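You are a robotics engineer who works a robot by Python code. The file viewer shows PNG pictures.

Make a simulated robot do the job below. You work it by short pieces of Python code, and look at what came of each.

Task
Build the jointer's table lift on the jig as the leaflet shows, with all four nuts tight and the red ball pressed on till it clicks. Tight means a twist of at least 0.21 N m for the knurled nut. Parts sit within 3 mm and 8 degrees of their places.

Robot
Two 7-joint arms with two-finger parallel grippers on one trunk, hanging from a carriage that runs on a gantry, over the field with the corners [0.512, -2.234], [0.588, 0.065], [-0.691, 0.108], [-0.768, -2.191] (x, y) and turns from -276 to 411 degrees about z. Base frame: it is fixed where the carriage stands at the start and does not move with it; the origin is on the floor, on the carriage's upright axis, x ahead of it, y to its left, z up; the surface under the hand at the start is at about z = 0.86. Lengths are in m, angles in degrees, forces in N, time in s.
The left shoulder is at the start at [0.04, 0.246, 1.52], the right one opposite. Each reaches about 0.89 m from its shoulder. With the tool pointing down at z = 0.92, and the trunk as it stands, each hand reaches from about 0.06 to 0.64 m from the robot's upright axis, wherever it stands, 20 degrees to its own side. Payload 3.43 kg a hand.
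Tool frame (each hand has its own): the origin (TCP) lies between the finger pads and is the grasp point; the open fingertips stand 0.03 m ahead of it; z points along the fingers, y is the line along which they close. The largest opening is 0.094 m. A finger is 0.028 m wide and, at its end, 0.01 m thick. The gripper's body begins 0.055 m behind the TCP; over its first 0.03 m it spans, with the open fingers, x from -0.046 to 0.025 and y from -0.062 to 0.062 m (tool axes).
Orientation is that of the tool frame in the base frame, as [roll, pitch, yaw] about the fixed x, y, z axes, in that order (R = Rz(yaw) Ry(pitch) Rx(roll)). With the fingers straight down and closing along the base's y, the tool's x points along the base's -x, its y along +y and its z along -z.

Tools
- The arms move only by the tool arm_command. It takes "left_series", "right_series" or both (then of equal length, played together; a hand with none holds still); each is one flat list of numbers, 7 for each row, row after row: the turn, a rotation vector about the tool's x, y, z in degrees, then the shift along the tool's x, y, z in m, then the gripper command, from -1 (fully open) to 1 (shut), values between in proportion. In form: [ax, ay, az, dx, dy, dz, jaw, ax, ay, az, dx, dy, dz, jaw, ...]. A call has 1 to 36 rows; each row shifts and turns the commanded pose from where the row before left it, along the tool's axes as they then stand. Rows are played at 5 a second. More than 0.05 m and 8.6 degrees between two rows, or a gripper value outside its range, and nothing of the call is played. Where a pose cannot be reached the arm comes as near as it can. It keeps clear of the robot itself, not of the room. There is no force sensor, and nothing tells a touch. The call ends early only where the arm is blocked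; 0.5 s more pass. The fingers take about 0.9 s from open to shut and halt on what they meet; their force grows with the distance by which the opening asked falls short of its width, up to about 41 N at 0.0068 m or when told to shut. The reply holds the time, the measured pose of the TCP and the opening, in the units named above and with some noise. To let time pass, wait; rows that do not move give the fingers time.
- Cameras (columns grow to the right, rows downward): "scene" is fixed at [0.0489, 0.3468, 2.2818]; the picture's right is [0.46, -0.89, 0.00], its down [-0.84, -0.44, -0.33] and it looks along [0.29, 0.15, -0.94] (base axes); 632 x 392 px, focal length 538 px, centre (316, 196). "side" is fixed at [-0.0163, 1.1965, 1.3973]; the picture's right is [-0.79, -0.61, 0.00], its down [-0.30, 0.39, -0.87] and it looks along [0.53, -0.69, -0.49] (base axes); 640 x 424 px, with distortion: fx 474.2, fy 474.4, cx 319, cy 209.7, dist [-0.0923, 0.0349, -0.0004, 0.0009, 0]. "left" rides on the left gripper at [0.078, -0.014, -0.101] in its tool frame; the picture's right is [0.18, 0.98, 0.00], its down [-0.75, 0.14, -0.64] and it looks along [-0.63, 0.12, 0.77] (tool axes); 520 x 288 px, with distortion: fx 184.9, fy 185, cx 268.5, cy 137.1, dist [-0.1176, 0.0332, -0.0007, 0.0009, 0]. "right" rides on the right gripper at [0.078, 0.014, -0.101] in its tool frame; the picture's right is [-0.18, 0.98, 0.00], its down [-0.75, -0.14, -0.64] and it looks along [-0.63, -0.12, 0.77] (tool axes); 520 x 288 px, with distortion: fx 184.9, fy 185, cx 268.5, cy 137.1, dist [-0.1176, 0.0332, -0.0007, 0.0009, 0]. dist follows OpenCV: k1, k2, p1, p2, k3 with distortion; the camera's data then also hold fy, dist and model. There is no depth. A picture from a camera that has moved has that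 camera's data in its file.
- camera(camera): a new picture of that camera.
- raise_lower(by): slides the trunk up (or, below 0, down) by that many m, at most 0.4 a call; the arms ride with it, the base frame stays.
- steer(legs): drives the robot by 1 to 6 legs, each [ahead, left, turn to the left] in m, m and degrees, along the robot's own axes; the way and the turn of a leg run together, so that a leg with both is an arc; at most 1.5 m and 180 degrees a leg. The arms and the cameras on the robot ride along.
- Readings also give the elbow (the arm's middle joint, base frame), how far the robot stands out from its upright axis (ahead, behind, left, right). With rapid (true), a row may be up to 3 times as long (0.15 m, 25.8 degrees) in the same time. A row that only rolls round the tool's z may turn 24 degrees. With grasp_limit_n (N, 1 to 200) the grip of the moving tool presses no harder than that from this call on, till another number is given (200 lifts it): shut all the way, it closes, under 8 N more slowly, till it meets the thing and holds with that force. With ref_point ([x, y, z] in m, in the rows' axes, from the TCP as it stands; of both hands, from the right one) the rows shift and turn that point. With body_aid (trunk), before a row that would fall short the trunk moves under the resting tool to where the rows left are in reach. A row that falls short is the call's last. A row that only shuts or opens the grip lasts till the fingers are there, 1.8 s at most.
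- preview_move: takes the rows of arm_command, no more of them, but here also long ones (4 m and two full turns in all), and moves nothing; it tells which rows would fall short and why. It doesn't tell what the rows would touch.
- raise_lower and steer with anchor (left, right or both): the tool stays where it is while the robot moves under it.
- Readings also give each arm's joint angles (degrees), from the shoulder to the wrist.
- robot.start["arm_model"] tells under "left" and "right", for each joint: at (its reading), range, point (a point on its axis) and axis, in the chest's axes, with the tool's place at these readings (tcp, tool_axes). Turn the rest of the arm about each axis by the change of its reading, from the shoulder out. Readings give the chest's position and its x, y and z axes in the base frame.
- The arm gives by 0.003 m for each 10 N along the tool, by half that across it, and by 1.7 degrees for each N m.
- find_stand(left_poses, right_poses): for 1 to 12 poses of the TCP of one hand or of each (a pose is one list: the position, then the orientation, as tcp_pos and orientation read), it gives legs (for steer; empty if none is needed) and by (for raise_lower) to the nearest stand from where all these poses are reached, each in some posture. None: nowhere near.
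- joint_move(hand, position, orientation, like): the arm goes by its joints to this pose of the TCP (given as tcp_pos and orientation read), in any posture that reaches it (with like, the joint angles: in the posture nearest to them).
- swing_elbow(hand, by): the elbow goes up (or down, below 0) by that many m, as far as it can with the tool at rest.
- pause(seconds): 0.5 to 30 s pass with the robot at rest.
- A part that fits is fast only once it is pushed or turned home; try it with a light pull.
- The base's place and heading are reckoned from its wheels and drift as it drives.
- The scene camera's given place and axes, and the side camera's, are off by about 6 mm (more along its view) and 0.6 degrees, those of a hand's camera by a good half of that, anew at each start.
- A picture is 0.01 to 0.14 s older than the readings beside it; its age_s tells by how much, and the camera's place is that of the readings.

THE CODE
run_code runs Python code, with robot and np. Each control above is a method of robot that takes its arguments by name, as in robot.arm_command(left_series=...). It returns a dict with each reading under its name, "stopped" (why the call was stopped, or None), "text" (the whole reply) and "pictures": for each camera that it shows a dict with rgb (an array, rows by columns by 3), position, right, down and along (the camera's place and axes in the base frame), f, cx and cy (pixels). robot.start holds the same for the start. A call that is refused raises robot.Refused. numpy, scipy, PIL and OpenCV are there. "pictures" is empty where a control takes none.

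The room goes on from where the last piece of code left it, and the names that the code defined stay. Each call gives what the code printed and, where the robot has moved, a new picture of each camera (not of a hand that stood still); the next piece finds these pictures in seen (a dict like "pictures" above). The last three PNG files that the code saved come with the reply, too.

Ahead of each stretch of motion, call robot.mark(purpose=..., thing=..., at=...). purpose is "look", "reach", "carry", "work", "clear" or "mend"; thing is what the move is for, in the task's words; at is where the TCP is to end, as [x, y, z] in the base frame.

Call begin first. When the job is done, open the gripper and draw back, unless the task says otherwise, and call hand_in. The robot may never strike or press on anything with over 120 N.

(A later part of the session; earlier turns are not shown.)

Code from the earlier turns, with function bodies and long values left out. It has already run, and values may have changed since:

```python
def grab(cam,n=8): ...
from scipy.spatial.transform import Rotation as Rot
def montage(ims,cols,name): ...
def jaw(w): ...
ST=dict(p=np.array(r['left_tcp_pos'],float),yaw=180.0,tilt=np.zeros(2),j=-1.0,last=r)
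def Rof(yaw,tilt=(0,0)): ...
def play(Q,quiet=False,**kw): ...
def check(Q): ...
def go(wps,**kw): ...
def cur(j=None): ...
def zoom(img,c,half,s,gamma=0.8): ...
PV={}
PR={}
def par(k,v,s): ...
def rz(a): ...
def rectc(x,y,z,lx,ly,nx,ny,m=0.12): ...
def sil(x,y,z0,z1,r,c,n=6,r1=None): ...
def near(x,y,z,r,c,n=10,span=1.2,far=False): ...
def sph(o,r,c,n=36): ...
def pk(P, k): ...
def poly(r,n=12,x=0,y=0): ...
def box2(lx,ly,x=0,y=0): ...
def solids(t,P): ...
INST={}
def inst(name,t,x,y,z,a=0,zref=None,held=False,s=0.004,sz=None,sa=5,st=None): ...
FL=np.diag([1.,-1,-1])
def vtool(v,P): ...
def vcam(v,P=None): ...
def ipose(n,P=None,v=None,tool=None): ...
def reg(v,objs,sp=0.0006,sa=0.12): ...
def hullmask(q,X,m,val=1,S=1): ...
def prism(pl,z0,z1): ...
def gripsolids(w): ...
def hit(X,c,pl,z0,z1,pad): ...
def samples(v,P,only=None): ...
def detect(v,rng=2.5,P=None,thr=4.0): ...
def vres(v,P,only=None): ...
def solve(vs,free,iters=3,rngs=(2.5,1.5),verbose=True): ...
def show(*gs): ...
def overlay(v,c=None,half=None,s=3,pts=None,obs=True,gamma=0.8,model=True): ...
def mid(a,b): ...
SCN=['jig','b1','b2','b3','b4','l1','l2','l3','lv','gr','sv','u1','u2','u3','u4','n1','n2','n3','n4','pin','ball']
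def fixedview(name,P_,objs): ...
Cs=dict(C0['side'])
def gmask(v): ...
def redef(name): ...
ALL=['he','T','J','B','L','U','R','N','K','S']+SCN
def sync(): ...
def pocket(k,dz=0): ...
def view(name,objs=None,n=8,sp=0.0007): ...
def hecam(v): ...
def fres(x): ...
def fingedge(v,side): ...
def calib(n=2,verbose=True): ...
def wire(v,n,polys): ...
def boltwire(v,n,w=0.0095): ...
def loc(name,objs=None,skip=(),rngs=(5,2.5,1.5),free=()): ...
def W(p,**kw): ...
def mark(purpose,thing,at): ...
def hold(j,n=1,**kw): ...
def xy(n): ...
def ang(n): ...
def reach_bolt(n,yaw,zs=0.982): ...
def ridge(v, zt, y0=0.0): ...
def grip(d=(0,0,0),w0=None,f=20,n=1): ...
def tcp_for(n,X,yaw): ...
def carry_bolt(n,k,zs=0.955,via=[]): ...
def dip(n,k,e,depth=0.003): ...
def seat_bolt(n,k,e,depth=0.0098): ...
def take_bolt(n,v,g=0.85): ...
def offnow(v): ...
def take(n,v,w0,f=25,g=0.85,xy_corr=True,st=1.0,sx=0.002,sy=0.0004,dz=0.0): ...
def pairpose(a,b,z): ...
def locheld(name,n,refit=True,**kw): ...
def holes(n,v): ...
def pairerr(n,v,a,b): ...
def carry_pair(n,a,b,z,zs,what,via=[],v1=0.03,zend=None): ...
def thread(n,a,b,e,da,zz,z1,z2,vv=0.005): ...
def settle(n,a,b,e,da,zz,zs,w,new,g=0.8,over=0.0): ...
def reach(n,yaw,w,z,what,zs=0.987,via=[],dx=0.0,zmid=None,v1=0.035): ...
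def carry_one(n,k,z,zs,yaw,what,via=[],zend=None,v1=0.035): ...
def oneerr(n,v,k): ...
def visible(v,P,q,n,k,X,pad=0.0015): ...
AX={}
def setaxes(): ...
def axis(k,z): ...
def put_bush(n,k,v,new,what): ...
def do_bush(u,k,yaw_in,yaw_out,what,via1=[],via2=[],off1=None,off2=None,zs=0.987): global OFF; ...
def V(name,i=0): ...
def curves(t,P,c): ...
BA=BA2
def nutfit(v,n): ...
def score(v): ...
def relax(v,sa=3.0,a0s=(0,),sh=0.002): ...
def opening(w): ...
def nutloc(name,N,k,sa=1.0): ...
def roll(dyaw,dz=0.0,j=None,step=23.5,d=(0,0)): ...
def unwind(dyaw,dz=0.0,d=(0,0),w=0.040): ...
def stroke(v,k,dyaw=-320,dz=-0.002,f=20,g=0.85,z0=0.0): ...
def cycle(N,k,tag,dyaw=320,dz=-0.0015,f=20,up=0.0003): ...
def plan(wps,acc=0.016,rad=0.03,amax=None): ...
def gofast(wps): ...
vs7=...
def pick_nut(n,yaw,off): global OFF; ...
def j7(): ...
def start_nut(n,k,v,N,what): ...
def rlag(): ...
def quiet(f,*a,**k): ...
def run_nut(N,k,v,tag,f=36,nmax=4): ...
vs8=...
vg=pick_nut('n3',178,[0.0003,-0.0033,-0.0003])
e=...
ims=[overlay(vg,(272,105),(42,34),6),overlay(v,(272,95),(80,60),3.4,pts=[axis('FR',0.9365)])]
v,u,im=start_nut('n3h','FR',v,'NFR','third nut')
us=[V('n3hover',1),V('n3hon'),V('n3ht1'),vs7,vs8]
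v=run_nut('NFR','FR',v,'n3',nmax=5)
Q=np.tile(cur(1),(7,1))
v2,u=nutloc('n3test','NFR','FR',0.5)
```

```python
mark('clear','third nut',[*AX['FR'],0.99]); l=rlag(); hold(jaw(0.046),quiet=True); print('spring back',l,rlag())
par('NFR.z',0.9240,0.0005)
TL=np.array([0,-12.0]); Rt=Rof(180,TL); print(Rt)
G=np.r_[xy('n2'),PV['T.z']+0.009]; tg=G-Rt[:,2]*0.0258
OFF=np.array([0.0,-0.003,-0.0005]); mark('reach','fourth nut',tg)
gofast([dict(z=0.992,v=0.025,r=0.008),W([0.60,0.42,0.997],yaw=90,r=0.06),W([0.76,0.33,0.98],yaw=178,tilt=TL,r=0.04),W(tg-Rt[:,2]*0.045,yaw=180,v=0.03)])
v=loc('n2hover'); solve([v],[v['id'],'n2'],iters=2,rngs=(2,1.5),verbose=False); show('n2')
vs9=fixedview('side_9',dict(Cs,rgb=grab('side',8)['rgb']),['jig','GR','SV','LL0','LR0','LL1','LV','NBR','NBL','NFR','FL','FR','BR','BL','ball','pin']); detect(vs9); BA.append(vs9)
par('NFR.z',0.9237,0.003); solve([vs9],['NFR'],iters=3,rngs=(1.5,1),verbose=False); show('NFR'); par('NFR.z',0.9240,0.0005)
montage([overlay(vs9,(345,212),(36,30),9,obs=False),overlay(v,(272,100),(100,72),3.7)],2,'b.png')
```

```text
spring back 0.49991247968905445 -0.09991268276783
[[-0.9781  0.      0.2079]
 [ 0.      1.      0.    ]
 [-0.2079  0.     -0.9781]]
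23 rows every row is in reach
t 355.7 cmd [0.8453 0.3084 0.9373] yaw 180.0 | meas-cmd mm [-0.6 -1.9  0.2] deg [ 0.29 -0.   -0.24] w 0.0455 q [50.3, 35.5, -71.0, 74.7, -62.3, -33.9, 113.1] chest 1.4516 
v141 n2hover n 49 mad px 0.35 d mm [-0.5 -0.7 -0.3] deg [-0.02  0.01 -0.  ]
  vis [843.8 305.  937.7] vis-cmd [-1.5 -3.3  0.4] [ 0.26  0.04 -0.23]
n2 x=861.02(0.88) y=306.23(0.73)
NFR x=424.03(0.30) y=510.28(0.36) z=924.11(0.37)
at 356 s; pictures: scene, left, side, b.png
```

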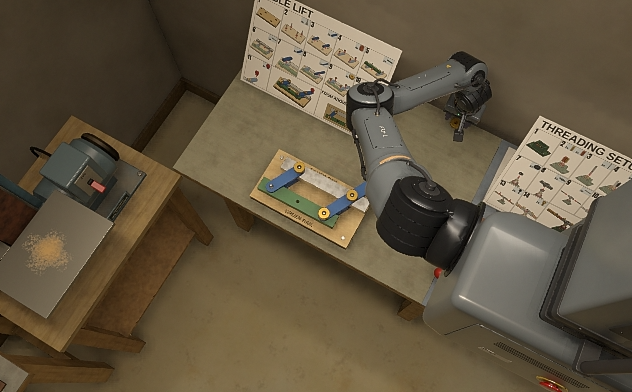

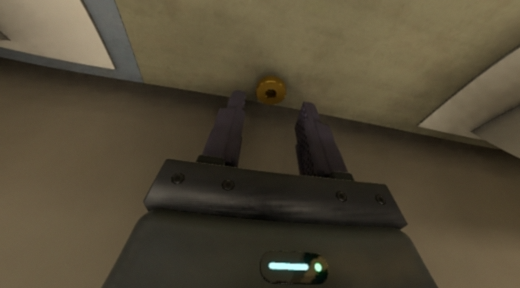

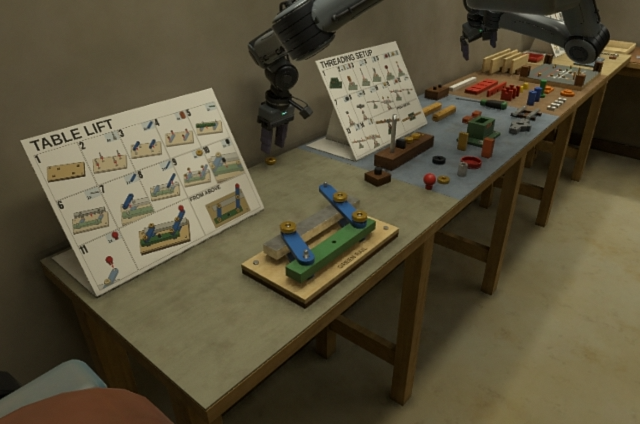

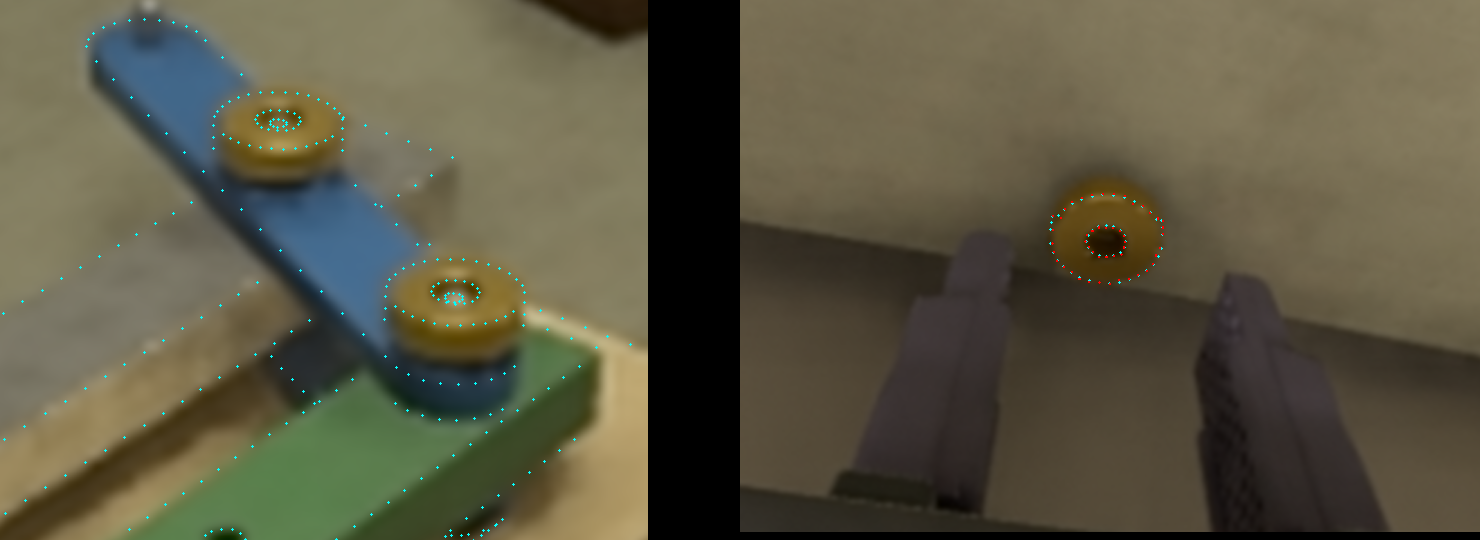

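```python
import inspect
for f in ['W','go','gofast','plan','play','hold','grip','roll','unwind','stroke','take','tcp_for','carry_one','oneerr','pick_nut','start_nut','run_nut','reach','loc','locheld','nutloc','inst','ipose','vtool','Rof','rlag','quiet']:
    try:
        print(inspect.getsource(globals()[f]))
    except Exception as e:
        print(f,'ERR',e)
print(ST, OFF)
```

```text
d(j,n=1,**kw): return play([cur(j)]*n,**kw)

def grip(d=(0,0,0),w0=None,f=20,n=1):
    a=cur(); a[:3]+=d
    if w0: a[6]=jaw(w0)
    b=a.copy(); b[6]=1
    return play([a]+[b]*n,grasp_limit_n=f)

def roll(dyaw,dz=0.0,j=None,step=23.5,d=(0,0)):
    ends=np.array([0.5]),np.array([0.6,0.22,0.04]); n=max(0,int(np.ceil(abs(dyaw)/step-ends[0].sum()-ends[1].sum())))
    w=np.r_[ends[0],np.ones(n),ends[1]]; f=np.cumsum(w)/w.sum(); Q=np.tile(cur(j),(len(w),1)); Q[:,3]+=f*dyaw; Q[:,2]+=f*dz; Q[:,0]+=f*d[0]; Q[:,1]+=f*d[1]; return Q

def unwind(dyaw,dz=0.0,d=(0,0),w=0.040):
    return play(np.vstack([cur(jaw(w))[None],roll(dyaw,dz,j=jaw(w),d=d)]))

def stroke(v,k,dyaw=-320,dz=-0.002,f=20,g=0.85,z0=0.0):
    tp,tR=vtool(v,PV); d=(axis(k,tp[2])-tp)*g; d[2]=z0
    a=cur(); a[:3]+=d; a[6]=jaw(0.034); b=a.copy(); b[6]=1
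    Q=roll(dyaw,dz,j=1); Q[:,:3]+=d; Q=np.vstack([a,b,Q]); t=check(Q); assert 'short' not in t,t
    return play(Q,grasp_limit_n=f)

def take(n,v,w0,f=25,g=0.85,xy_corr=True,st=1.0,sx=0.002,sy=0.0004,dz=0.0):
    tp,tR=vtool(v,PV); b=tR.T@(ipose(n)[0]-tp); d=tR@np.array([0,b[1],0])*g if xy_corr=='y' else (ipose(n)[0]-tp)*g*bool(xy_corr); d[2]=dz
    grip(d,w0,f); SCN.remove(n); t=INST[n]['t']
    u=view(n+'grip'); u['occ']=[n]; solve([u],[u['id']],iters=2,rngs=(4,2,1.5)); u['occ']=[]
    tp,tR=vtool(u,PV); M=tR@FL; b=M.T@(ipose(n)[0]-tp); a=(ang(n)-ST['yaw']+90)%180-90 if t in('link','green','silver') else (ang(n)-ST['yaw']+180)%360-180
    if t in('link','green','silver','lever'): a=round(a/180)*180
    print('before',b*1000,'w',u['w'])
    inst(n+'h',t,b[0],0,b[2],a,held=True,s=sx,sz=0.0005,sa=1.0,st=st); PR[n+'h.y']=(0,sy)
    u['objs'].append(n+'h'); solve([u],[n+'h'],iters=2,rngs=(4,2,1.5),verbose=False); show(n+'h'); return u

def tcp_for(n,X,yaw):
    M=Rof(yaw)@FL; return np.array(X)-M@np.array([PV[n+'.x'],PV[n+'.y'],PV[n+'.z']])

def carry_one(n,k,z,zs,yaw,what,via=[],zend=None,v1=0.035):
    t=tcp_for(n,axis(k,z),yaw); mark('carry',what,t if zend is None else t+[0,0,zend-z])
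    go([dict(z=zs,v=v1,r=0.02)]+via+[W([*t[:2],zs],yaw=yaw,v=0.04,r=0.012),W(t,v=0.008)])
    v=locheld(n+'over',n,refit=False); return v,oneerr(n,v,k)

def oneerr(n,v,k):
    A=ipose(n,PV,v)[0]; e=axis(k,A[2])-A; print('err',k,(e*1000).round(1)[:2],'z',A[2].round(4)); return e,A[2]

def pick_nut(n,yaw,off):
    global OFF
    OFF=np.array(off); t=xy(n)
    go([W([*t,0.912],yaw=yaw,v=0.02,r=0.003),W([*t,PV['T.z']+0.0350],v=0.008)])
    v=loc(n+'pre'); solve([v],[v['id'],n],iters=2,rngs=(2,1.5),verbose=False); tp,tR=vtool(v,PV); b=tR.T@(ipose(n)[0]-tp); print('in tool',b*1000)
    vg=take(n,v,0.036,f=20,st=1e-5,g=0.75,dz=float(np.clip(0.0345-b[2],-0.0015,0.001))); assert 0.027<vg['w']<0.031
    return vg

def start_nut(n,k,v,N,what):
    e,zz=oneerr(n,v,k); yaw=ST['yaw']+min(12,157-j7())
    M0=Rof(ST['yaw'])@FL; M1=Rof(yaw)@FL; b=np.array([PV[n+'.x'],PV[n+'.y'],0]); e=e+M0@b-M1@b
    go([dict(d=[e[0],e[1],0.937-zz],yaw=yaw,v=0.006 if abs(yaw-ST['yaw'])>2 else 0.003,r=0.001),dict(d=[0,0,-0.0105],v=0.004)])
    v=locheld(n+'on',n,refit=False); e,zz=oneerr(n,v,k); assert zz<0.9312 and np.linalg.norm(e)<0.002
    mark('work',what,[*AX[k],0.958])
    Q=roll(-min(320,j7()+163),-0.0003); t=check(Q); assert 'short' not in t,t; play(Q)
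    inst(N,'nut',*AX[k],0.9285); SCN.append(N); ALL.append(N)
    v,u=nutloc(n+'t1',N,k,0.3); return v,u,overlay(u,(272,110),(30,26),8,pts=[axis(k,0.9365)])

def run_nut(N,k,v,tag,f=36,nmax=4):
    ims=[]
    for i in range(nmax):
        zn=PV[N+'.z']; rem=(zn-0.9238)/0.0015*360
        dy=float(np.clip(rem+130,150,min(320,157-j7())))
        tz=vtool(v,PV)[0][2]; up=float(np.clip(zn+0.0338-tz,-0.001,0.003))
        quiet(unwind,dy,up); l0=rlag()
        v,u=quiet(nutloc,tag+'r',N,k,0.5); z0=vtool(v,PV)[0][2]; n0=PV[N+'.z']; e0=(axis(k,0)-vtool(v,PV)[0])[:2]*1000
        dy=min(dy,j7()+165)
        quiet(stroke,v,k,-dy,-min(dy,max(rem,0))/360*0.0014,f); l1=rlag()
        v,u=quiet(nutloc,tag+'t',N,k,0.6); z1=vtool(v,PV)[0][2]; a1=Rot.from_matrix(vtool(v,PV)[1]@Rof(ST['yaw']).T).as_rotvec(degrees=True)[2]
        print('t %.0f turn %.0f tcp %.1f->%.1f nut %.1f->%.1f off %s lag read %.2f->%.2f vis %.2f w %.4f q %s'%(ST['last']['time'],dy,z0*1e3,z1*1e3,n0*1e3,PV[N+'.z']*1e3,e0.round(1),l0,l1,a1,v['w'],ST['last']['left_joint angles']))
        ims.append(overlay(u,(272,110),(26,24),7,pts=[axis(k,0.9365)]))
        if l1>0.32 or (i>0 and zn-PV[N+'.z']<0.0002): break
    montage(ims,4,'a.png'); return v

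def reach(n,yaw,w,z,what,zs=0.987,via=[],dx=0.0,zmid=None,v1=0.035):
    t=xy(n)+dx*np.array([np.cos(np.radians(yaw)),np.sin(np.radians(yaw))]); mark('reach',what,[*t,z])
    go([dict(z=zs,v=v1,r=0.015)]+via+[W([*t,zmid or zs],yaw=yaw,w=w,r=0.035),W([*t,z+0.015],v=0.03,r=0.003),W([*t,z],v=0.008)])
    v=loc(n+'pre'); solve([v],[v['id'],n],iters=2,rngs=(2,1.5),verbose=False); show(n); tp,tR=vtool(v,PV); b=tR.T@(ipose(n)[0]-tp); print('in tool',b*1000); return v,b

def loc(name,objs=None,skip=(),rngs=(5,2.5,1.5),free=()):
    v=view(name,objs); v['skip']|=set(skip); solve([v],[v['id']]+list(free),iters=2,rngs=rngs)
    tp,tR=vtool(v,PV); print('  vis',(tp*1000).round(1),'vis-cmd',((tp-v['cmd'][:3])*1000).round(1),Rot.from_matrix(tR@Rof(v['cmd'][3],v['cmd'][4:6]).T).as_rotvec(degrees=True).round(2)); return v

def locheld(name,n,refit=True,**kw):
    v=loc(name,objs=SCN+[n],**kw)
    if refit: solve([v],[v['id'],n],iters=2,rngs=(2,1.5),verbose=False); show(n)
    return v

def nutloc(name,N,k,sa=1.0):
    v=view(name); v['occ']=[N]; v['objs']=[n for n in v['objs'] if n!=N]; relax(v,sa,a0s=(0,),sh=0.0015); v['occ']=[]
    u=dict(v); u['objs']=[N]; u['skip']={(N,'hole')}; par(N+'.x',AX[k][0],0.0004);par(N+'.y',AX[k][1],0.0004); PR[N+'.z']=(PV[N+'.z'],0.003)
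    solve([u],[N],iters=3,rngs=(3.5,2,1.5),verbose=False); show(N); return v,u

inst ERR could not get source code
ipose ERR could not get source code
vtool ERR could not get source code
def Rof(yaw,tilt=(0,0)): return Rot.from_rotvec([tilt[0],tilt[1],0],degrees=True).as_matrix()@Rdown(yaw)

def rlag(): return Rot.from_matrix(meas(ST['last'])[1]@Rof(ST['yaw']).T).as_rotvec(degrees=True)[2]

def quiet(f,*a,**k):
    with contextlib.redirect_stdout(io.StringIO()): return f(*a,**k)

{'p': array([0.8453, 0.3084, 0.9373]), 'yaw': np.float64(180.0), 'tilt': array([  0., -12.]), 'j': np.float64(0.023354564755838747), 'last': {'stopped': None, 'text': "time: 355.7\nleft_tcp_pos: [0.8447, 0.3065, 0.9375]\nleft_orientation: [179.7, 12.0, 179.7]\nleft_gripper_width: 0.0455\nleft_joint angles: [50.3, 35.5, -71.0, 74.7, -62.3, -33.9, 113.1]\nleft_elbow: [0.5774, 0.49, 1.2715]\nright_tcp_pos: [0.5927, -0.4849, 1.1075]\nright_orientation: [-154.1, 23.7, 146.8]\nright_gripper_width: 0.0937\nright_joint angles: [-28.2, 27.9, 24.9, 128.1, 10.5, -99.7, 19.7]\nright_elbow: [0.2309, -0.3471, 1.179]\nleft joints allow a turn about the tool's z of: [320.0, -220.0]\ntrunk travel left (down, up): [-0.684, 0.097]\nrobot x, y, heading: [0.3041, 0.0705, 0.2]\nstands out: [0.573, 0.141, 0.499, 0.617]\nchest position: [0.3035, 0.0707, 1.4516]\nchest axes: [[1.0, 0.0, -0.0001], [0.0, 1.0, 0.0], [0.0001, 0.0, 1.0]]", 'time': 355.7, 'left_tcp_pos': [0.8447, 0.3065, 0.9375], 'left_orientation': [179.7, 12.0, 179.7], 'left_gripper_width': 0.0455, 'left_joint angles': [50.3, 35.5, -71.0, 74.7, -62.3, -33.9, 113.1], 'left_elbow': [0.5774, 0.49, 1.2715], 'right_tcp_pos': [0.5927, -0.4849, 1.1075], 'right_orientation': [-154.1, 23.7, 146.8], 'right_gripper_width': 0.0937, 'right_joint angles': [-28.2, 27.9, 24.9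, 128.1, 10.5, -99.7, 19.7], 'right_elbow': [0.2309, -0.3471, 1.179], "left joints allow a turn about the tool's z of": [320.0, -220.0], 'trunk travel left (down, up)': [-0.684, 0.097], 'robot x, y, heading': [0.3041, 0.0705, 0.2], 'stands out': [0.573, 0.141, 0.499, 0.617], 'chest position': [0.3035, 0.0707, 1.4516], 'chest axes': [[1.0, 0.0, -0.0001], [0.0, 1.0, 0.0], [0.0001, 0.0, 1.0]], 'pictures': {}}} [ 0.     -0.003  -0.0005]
at 356 s; pictures: none, as the robot has not moved
```

```python
print(SCN); print(list(INST.keys()))
for n in ['n2','pin','ball','LV','GR','NBR','NBL','NFR']:
    try: show(n); print(INST[n])
    except Exception as e: print(n,e)
print([k for k in PV if not k.startswith('v') and '.' in k][:10])
from PIL import Image
Image.fromarray(v['rgb']).resize((1040,576),Image.LANCZOS).save('a.png')
print(v.keys())
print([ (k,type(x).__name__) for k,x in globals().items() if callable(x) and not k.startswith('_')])
```

```text
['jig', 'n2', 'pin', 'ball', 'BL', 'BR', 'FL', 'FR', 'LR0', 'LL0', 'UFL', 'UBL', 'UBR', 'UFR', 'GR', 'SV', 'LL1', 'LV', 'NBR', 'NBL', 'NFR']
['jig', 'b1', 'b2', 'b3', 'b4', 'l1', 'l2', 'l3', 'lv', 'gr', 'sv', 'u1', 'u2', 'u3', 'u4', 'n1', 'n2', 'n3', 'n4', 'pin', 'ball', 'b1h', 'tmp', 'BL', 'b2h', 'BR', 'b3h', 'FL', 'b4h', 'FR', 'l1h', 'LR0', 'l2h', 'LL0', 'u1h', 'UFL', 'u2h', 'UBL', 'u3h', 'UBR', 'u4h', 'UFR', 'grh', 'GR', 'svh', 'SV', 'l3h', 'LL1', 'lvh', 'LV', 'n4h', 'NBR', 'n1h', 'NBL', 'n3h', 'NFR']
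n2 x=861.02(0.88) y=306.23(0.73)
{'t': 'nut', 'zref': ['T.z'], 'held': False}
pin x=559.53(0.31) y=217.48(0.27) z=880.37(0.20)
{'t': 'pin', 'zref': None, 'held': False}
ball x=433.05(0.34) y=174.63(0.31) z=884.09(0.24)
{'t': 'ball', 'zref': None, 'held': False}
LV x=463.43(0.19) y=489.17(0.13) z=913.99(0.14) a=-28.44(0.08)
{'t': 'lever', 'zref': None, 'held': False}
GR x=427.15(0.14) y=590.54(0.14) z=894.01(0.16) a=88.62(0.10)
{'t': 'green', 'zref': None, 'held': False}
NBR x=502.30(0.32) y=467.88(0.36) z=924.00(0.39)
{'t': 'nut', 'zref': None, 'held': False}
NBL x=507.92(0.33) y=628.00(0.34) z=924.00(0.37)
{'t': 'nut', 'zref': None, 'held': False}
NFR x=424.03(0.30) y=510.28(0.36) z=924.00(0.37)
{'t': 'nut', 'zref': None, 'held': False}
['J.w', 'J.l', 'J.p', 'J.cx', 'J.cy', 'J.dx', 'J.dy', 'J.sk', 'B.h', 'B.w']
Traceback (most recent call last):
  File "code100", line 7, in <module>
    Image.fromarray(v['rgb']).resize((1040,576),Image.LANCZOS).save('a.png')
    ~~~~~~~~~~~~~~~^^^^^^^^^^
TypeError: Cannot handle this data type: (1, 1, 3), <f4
at 356 s; pictures: none, as the robot has not moved
```

```python
Image.fromarray(np.clip(v['rgb'],0,255).astype(np.uint8)).resize((1040,576),Image.LANCZOS).save('a.png')
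print(G,tg,Rt.round(3), vtool(v,PV)[0], xy('n2'))
print({k:round(PV[k],5) for k in PV if k[:2] in('N.','P.','K.','A.','T.') or k.startswith('n3h') or k.startswith('n1h')or k.startswith('n4h')})
print([k for k in PV if k.split('.')[0] not in INST and not k.split('.')[0].startswith('v')][:200])
```

```text
[0.86   0.3054 0.8675] [0.8546 0.3054 0.8927] [[-0.978  0.     0.208]
 [ 0.     1.     0.   ]
 [-0.208  0.    -0.978]] [0.8443 0.3057 0.9381] [0.861  0.3062]
{'N.h': np.float64(0.01389), 'N.r': np.float64(0.01521), 'N.ri': np.float64(0.00527), 'K.h': np.float64(0.01486), 'K.r': np.float64(0.00967), 'T.z': np.float64(0.85851), 'N.rt': np.float64(0.01509), 'n4h.x': np.float64(-0.00019), 'n4h.y': np.float64(-0.00029), 'n4h.z': np.float64(-0.0329), 'n4h.a': 2.87979, 'n4h.u': 0.0, 'n4h.v': 0.0, 'n1h.x': np.float64(-0.00089), 'n1h.y': np.float64(-0.00014), 'n1h.z': np.float64(-0.03534), 'n1h.a': -3.10669, 'n1h.u': 0.0, 'n1h.v': 0.0, 'n3h.x': np.float64(-0.00013), 'n3h.y': np.float64(-0.00011), 'n3h.z': np.float64(-0.03287), 'n3h.a': -3.10669, 'n3h.u': 0.0, 'n3h.v': 0.0}
['J.w', 'J.l', 'J.p', 'J.cx', 'J.cy', 'J.dx', 'J.dy', 'J.sk', 'B.h', 'B.w', 'B.r', 'B.l', 'B.tr', 'L.s', 'L.e', 'L.w', 'L.t', 'L.r', 'U.h', 'U.r', 'U.ri', 'R.t', 'R.lg', 'R.ls', 'R.w', 'R.r', 'R.rc', 'N.h', 'N.r', 'N.ri', 'K.h', 'K.r', 'S.r', 'T.z', 'he.x', 'he.y', 'he.z', 'he.u', 'he.v', 'he.a', 'he.f', 'side.x', 'side.y', 'side.z', 'side.u', 'side.v', 'side.a', 'scene.x', 'scene.y', 'scene.z', 'scene.u', 'scene.v', 'scene.a', 'R.rs', 'N.rt']
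at 356 s; pictures: a.png
```

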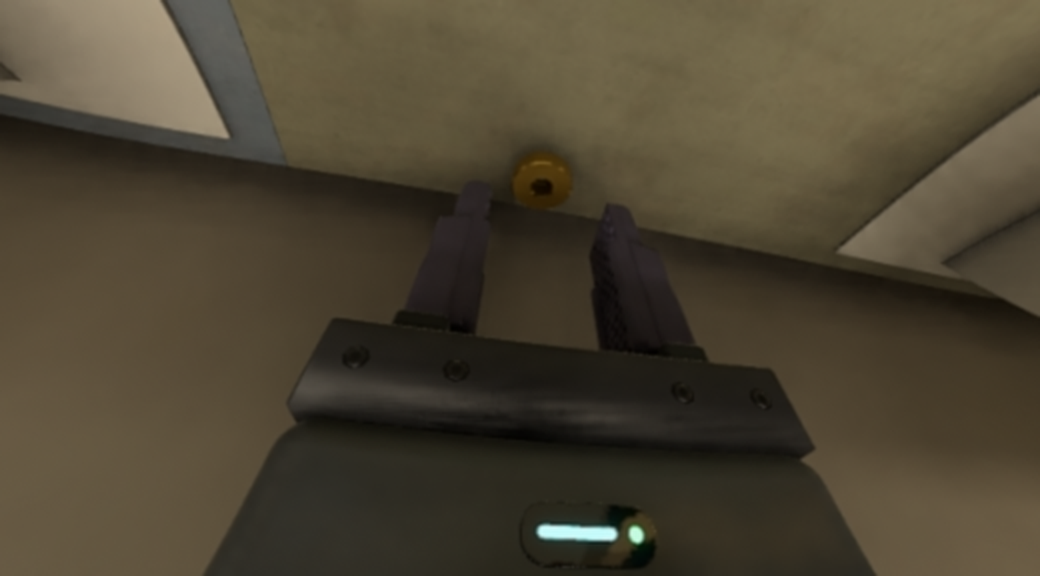

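```python
tp=vtool(v,PV)[0]; G=np.r_[xy('n2')-[0.0003,0.0002],PV['T.z']+0.009]; tg=G-Rt[:,2]*0.0258; d=tg-tp; print(d)
mark('reach','fourth nut',tg)
go([dict(d=d*0.7,v=0.02,r=0.003),dict(d=d*0.3,v=0.007)])
v=loc('n2pre'); solve([v],[v['id'],'n2'],iters=2,rngs=(3,2,1.5),verbose=False); show('n2'); tp,tR=vtool(v,PV); b=tR.T@(ipose('n2')[0]+[0,0,0.009]-tp); print('in tool',b*1000, tp)
overlay(v,(270,115),(60,40),8).save('a.png')
```

```text
[ 0.011   0.0003 -0.0454]
t 356.9 cmd [0.8563 0.3087 0.8919] yaw 180.0 | meas-cmd mm [ 0.5 -3.7  0.3] deg [ 0.2   0.1  -0.36] w 0.0455 q [48.8, 30.9, -72.9, 64.0, -54.5, -31.5, 105.3] chest 1.4517 
v142 n2pre n 42 mad px 0.38 d mm [0.1 1.  0.1] deg [0.01 0.01 0.  ]
  vis [856.3 306.6 893. ] vis-cmd [ 0.  -2.1  1.1] [ 0.12  0.12 -0.38]
n2 x=860.74(0.92) y=305.11(0.72)
in tool [ 0.8511 -0.5292 25.601 ] [0.8563 0.3056 0.8927]
at 357 s; pictures: scene, left, side, a.png
```

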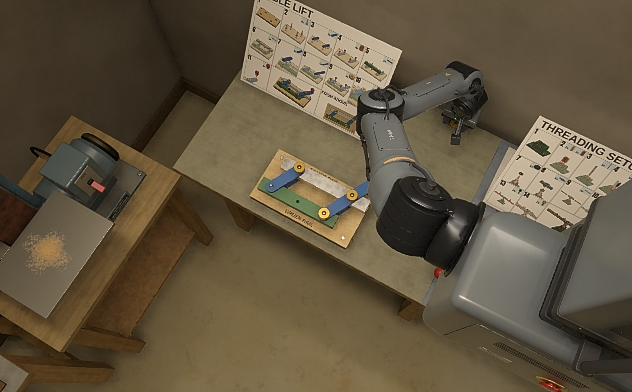

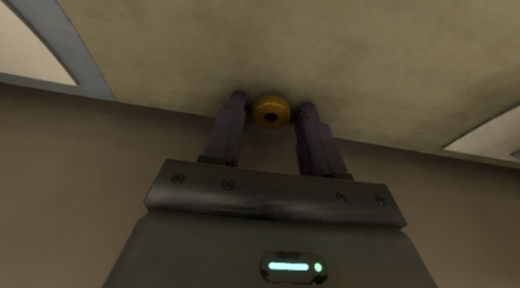

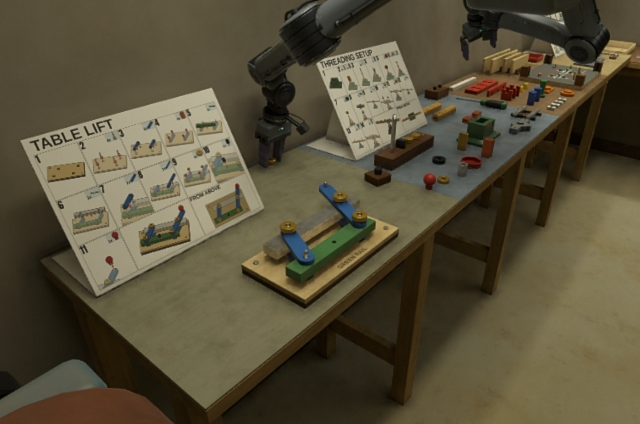

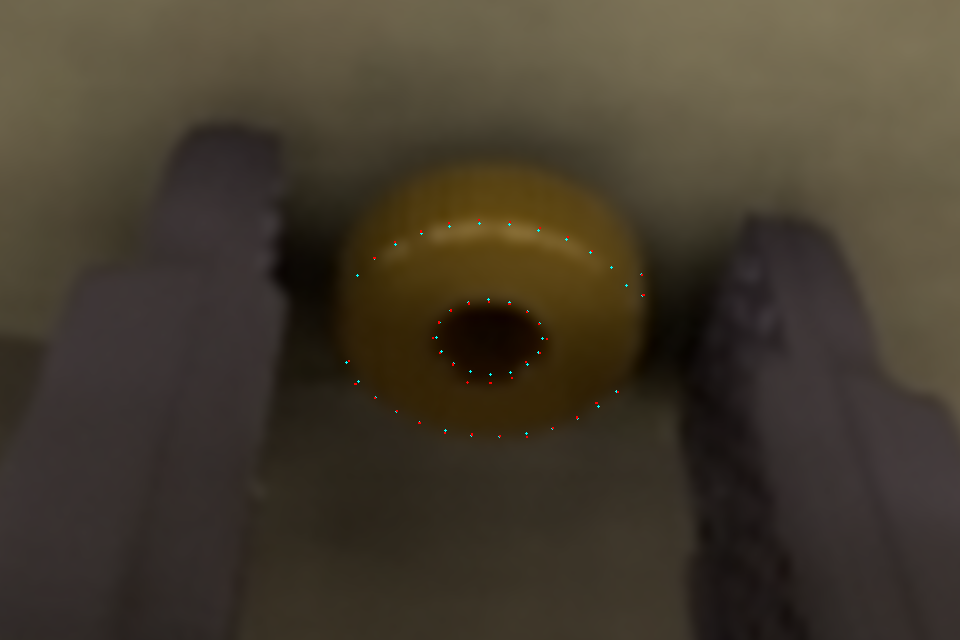

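```python
grip((-0.0003,-0.0004,0),0.036,20); SCN.remove('n2')
u=view('n2grip'); tp,tR=vtool(u,PV); print(u['w'],tp, u['cmd'])
M=tR@FL; b=M.T@(ipose('n2')[0]-tp); print(b*1000)
inst('n2h','nut',b[0],0,b[2],0,held=True,s=0.002,sz=0.0007,sa=1.0,st=1.0); PR['n2h.y']=(0,0.0004)
for uu,vv in ((0,0),(0,-0.2094),(0,0.2094)):
    PV['n2h.u']=uu;PV['n2h.v']=vv; print(vv,ipose('n2h',PV,u)[1][:,2].round(3))
print({k:PR[k] for k in PR if k.startswith('n2h')})
```

```text
t 358.3 cmd [0.856  0.3083 0.8919] yaw 180.0 | meas-cmd mm [ 1.3 -3.7  0.2] deg [ 0.   0.2 -0.3] w 0.0294 q [48.9, 30.7, -72.8, 63.7, -54.7, -31.4, 105.3] chest 1.4515 
0.0294 [0.8567 0.3047 0.8926] [  0.856    0.3083   0.8919 180.       0.     -12.       1.    ]
[  2.9836  -0.3871 -34.2342]
0 [-0.204  0.001  0.979]
-0.2094 [ 0.004 -0.     1.   ]
0.2094 [-0.403  0.002  0.915]
{'n2h.x': (0.002983602408126192, 0.002), 'n2h.y': (0, 0.0004), 'n2h.z': (-0.034234208659626626, 0.0007), 'n2h.a': (0.0, 1e-06), 'n2h.u': (0.0, 0.017453292519943295), 'n2h.v': (0.0, 0.017453292519943295)}
at 358 s; pictures: scene, left, side
```

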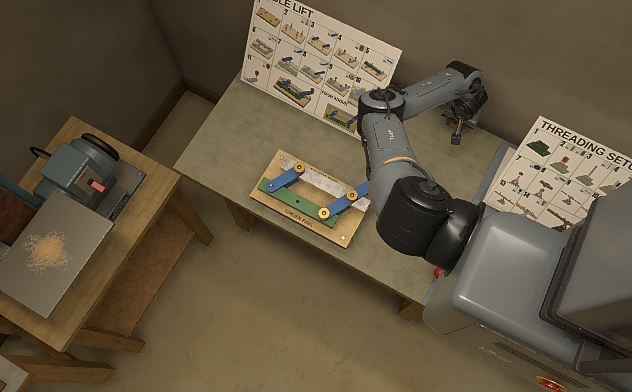

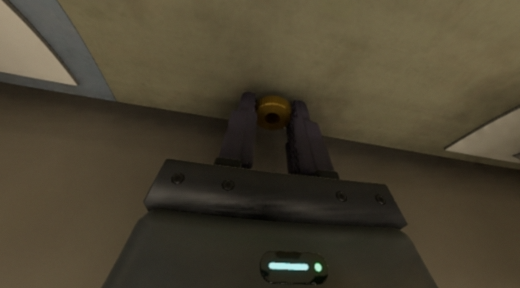

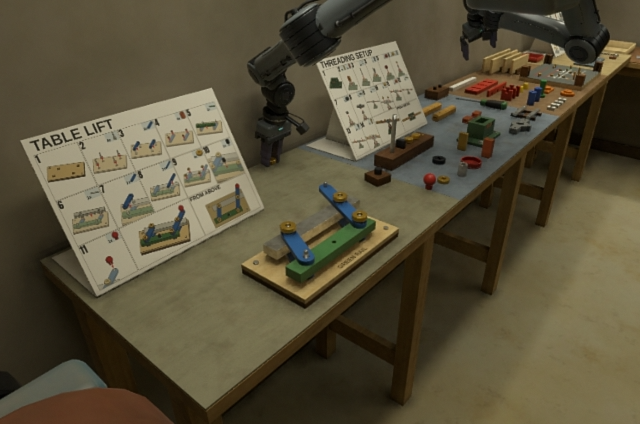

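```python
PV['n2h.u']=0;PV['n2h.v']=-0.2094; PR['n2h.v']=(-0.2094,np.radians(0.7)); PR['n2h.u']=(0,np.radians(0.3))
u['objs'].append('n2h'); solve([u],['n2h'],iters=2,rngs=(4,2,1.5),verbose=True); show('n2h')
overlay(u,(272,112),(40,28),10).save('a.png')
def tcp_t(n,X,yaw,tilt): return np.array(X)-Rof(yaw,tilt)@FL@np.array([PV[n+'.x'],PV[n+'.y'],PV[n+'.z']])
OFF=np.array([0,-0.0025,0])
for yw,tl in ((180,[0,-12]),(240,Rot.from_euler('z',60,degrees=True).apply([0,-12,0])[:2])):
    t=tcp_t('n2h',axis('FL',0.941),yw,tl); print(t)
    Q=plan([dict(d=[-0.012,0,0.05],v=0.03,r=0.02),W([0.78,0.33,0.995],r=0.04),W([0.60,0.45,0.995],r=0.06),W([*t[:2],0.995],yaw=yw,tilt=tl,v=0.04,r=0.012),W(t,v=0.008)]); print(len(Q),check(Q))
```

```text
v143 n2grip n 32 mad px 0.50 d mm [0. 0. 0.] deg [0. 0. 0.]
n2h x=2.86(0.48) y=-0.19(0.24) z=-33.82(0.64) u=0.02(0.29) v=-11.53(0.59)
[0.4244 0.6704 0.9747]
21 every row is in reach
[0.4267 0.6668 0.9747]
23 every row is in reach
at 358 s; pictures: scene, side, a.png
```

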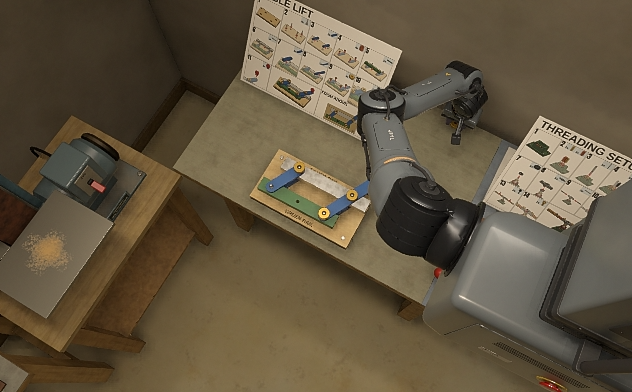

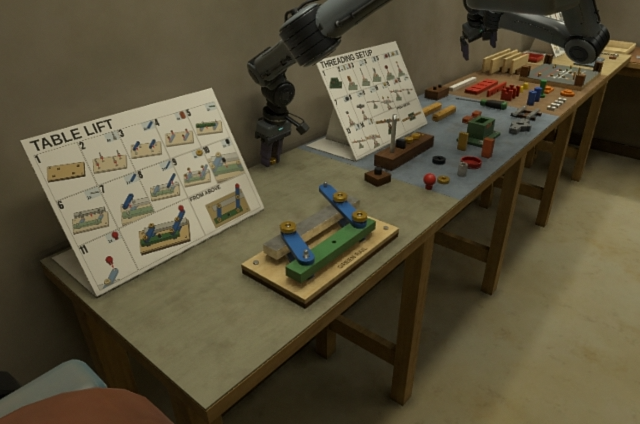

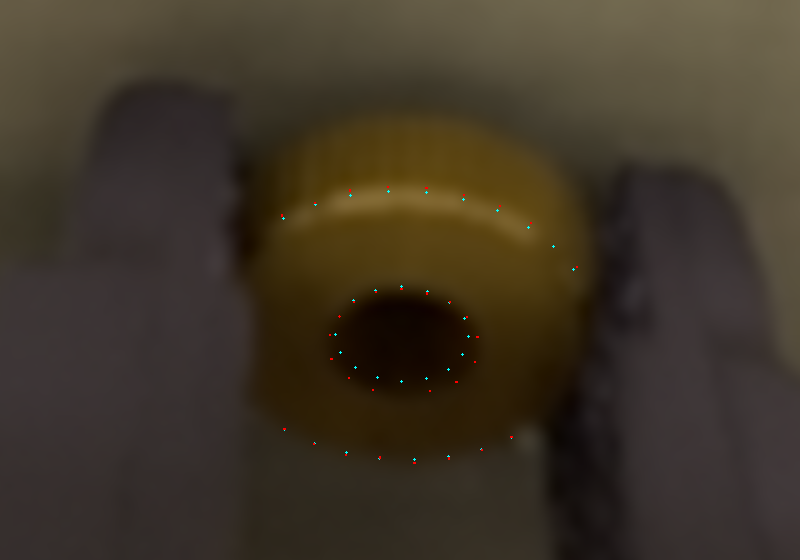

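```python
def tl_of(yaw,a=12.0): return Rot.from_euler('z',yaw-180,degrees=True).apply([0,-a,0])[:2]
yw=228; t=tcp_t('n2h',axis('FL',0.941),yw,tl_of(yw)); mark('carry','fourth nut',t-[0,0,0.012])
go([dict(d=[-0.012,0,0.05],v=0.03,r=0.02),W([0.78,0.335,0.995],r=0.04),W([0.60,0.47,0.995],yaw=200,tilt=tl_of(200),r=0.06),W([*t[:2],0.995],yaw=yw,tilt=tl_of(yw),v=0.04,r=0.012),W(t,v=0.008)])
v=locheld('n2over','n2h',refit=True); e,zz=oneerr('n2h',v,'FL'); print(ipose('n2h',PV,v)[1][:,2], j7())
overlay(v,(272,110),(60,42),8,pts=[axis('FL',0.9365)]).save('a.png')
```

```text
t 362.9 cmd [0.4259 0.6698 0.9747] yaw 228.0 | meas-cmd mm [ 0.6  0.4 -0.5] deg [-0.01  0.14 -0.38] w 0.029 q [16.7, 105.9, -93.7, 112.3, -5.0, -15.2, 136.5] chest 1.4553 
v144 n2over n 244 mad px 0.31 d mm [-0.5 -1.9  0. ] deg [-0.06 -0.03  0.03]
  vis [426.2 668.5 973.8] vis-cmd [ 0.3 -1.3 -0.8] [-0.15  0.07 -0.38]
n2h x=2.68(0.47) y=-0.10(0.22) z=-34.22(0.63) u=0.01(0.29) v=-12.13(0.57)
err FL [-0.5 -1.2] z 0.9398
[0.0027 0.0044 1.    ] 136.5
at 363 s; pictures: scene, left, side, a.png
```

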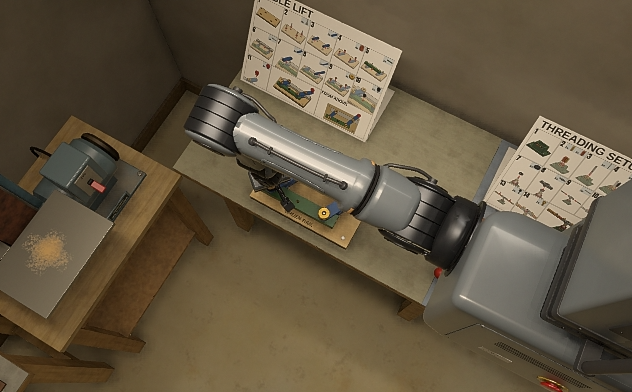

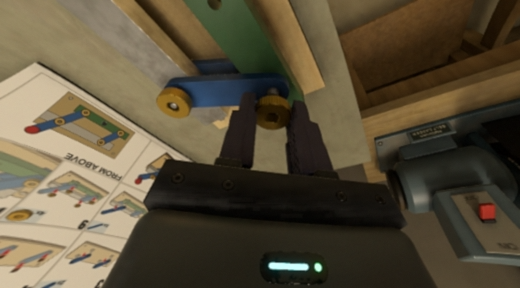

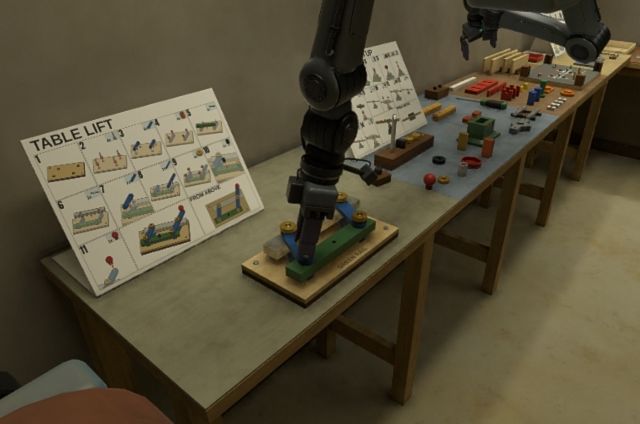

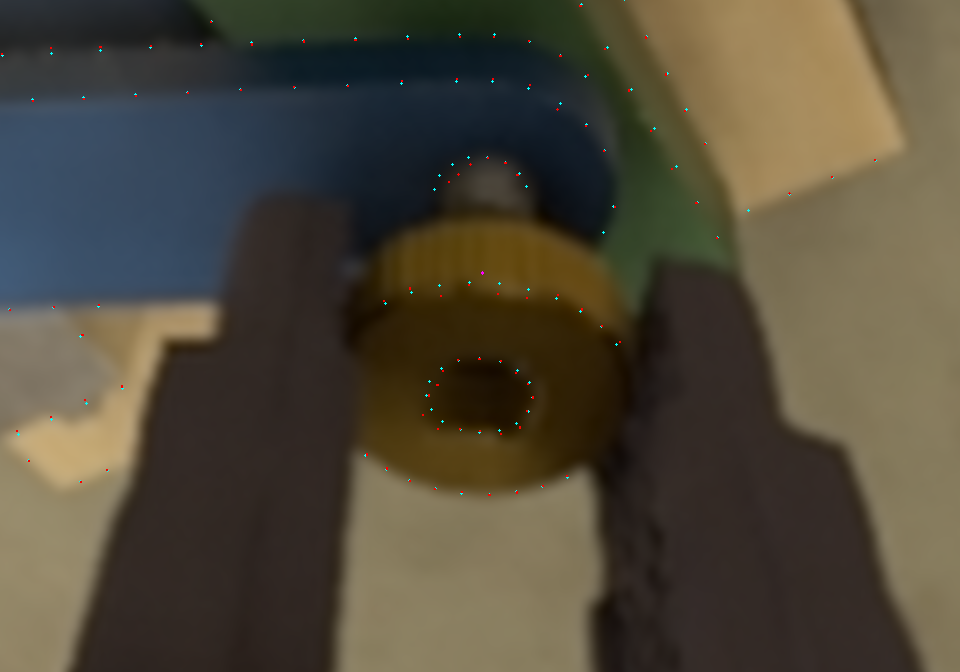

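```python
yw=240; b=np.array([PV['n2h.x'],PV['n2h.y'],PV['n2h.z']])
e2=e+Rof(ST['yaw'],ST['tilt'])@FL@b-Rof(yw,tl_of(yw))@FL@b
go([dict(d=[e2[0],e2[1],0.9372-zz],yaw=yw,tilt=tl_of(yw),v=0.006,r=0.001),dict(d=[0,0,-0.0100],v=0.004)])
v=locheld('n2on','n2h',refit=True); e,zz=oneerr('n2h',v,'FL'); print(ipose('n2h',PV,v)[1][:,2], j7())
overlay(v,(272,110),(60,42),8,pts=[axis('FL',0.9365)]).save('a.png')
```

```text
t 366.0 cmd [0.4262 0.668  0.9621] yaw 240.0 | meas-cmd mm [-0.3  0.1  3.2] deg [-0.  -0.   0.1] w 0.029 q [17.9, 103.9, -93.4, 111.8, -8.6, -18.5, 149.9] chest 1.4541 
v145 n2on n 226 mad px 0.29 d mm [ 0.2 -2.  -0.8] deg [-0.02  0.04  0.02]
  vis [426.5 666.7 964.1] vis-cmd [ 0.2 -1.3  2.1] [0.03 0.05 0.09]
n2h x=2.41(0.48) y=-0.04(0.22) z=-34.28(0.63) u=-0.00(0.29) v=-12.29(0.58)
err FL [-0.1 -0.3] z 0.9301
[0.0033 0.0039 1.    ] 149.9
at 366 s; pictures: scene, left, side, a.png
```

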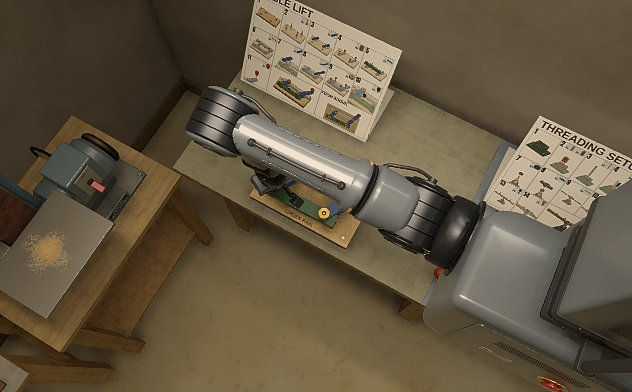

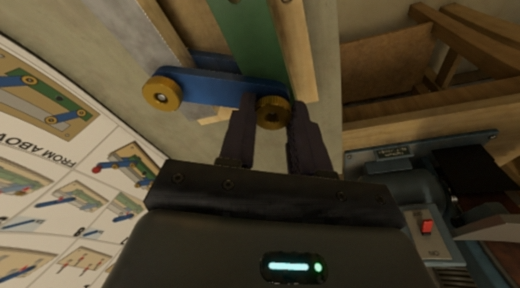

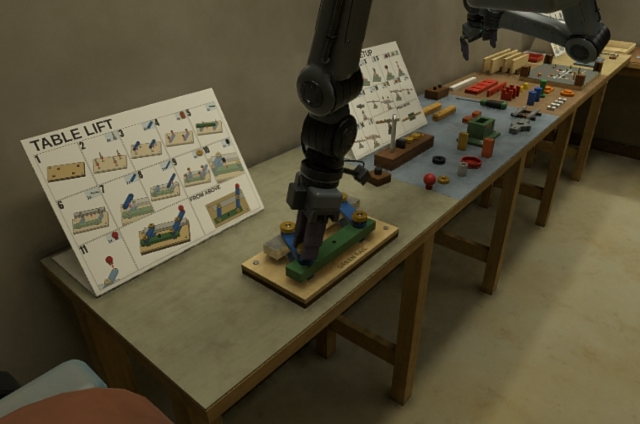

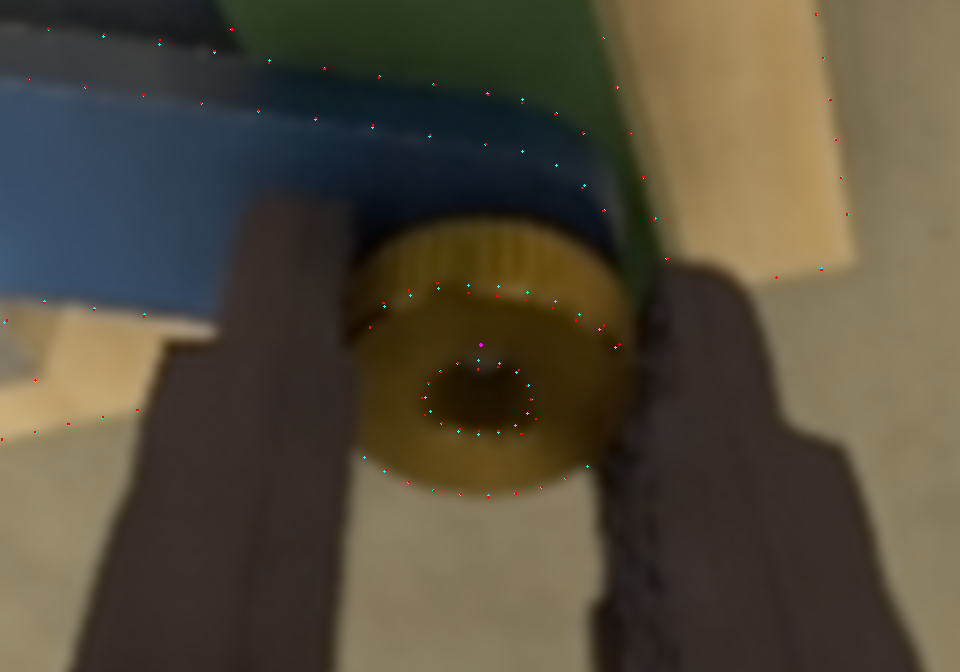

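```python
b=np.array([PV['n2h.x'],PV['n2h.y'],PV['n2h.z']]); X0=ST['p']+Rof(ST['yaw'],ST['tilt'])@FL@b
w_=np.r_[0.55,np.ones(33),0.65,0.2]; f_=np.cumsum(w_)/w_.sum(); tot=-8.52*w_.sum()
Q=[]
for f in f_:
    y_=ST['yaw']+f*tot; t_=tl_of(y_); Q.append(np.r_[X0+[0,0,-0.0004*f]-Rof(y_,t_)@FL@b,y_,t_,1])
Q=np.array(Q); t=check(Q); print(tot,t); assert 'short' not in t
mark('work','fourth nut',[*AX['FL'],0.958]); play(Q)
v=locheld('n2t1','n2h',refit=True); e,zz=oneerr('n2h',v,'FL'); print(ipose('n2h',PV,v)[1][:,2], j7())
overlay(v,(272,110),(60,42),8,pts=[axis('FL',0.9365)]).save('a.png')
```

```text
-293.08799999999997 every row is in reach
t 373.4 cmd [0.4315 0.6684 0.9617] yaw -53.1 | meas-cmd mm [-1.7 -1.4 -1.2] deg [ 0.04 -0.22  0.15] w 0.0285 q [-14.2, 101.8, -55.6, 108.4, -28.3, -14.2, -132.3] chest 1.4539 
v146 n2t1 n 71 mad px 0.59 d mm [ 1.3 -0.1 -1. ] deg [-0.02 -0.09  0.04]
  vis [430.9 667.6 960.6] vis-cmd [-0.6 -0.8 -1.1] [ 0.01 -0.33  0.13]
n2h x=0.92(0.56) y=-0.22(0.25) z=-33.98(0.66) u=0.02(0.30) v=-12.09(0.68)
err FL [ 0.7 -1.6] z 0.9268
[-0.0066 -0.0009  1.    ] -132.3
at 373 s; pictures: scene, left, side, a.png
```

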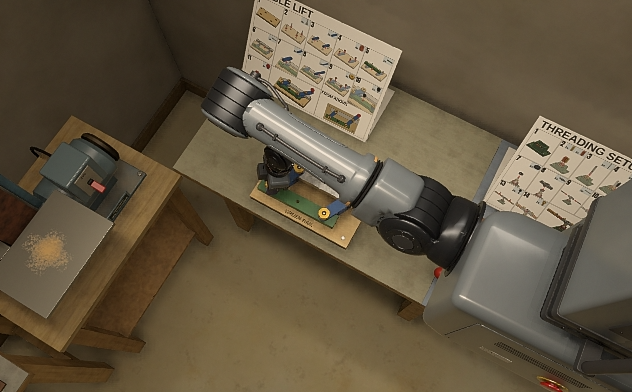

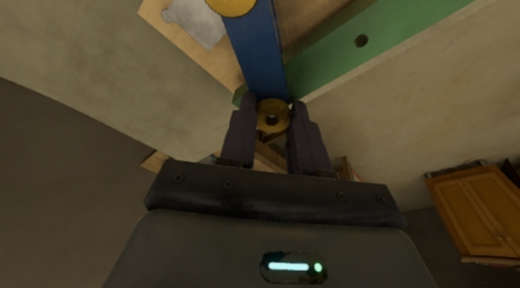

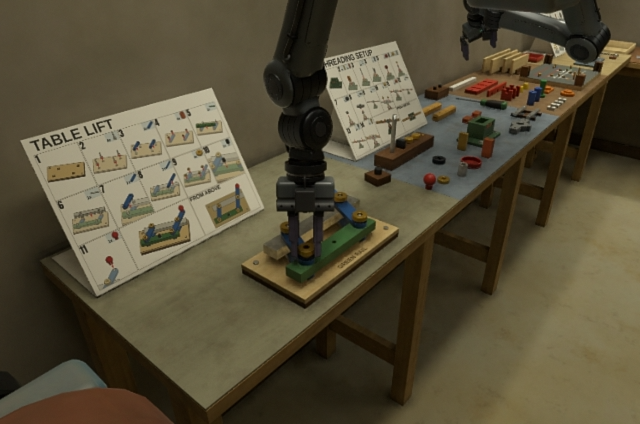

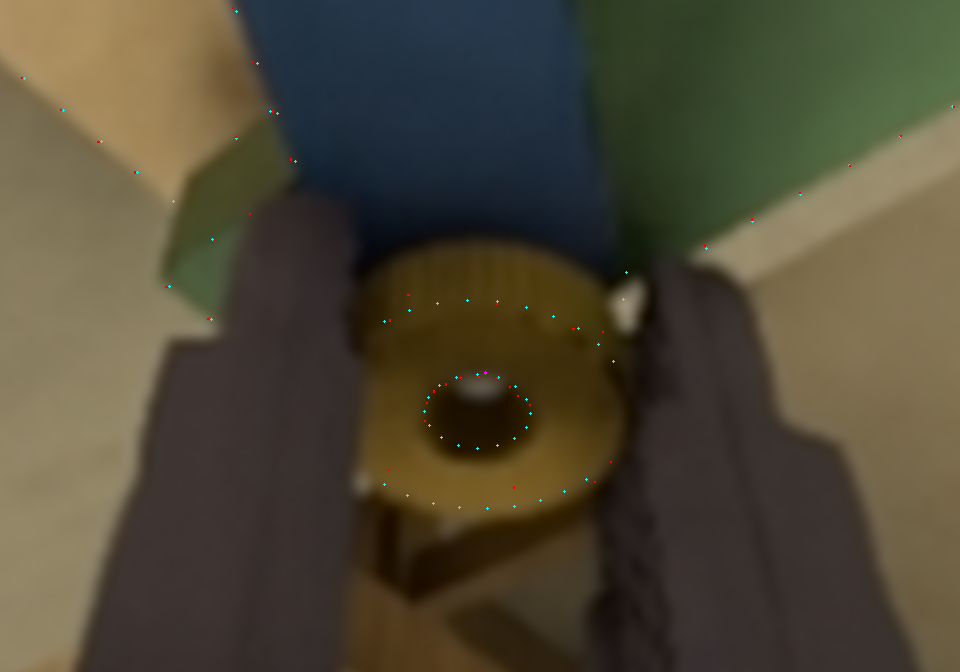

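```python
inst('NFL','nut',*AX['FL'],0.9288); SCN.append('NFL'); ALL.append('NFL')
tgt=np.array([0.4286,0.6718,0.9630]); Q=roll(290,0,j=jaw(0.040)); g_=np.clip(np.arange(1,len(Q)+1)/4,0,1)
Q[:,:3]=ST['p']+g_[:,None]*(tgt-ST['p']); Q[:,4:6]=[tl_of(y_,12*(1-g)) for y_,g in zip(Q[:,3],g_)]
Q=np.vstack([cur(jaw(0.040))[None],Q]); t=check(Q); print(t); assert 'short' not in t
play(Q,rapid=True); print(rlag(),j7())
v,u=nutloc('n2r','NFL','FL',0.5)
overlay(u,(272,110),(40,30),8,pts=[axis('FL',0.9365)]).save('a.png')
```

```text
every row is in reach
t 377.3 cmd [0.4286 0.6718 0.963 ] yaw 236.9 | meas-cmd mm [-1.4 -1.6 -0.8] deg [ 0.19  0.11 -0.01] w 0.0397 q [15.8, 103.3, -86.1, 105.7, -19.8, -2.3, 148.6] chest 1.4521 
-0.011825451843964049 148.6
v147 n2r n 173 mad px 0.30 d mm [ 0.7 -1.7 -0.2] deg [ 0.01  0.04 -0.1 ]
  vis [428.3 668.4 962.1] vis-cmd [-0.3 -3.4 -0.9] [ 0.22  0.19 -0.16]
NFL x=428.35(0.18) y=670.68(0.34) z=928.64(0.49)
at 377 s; pictures: scene, left, side, a.png
```

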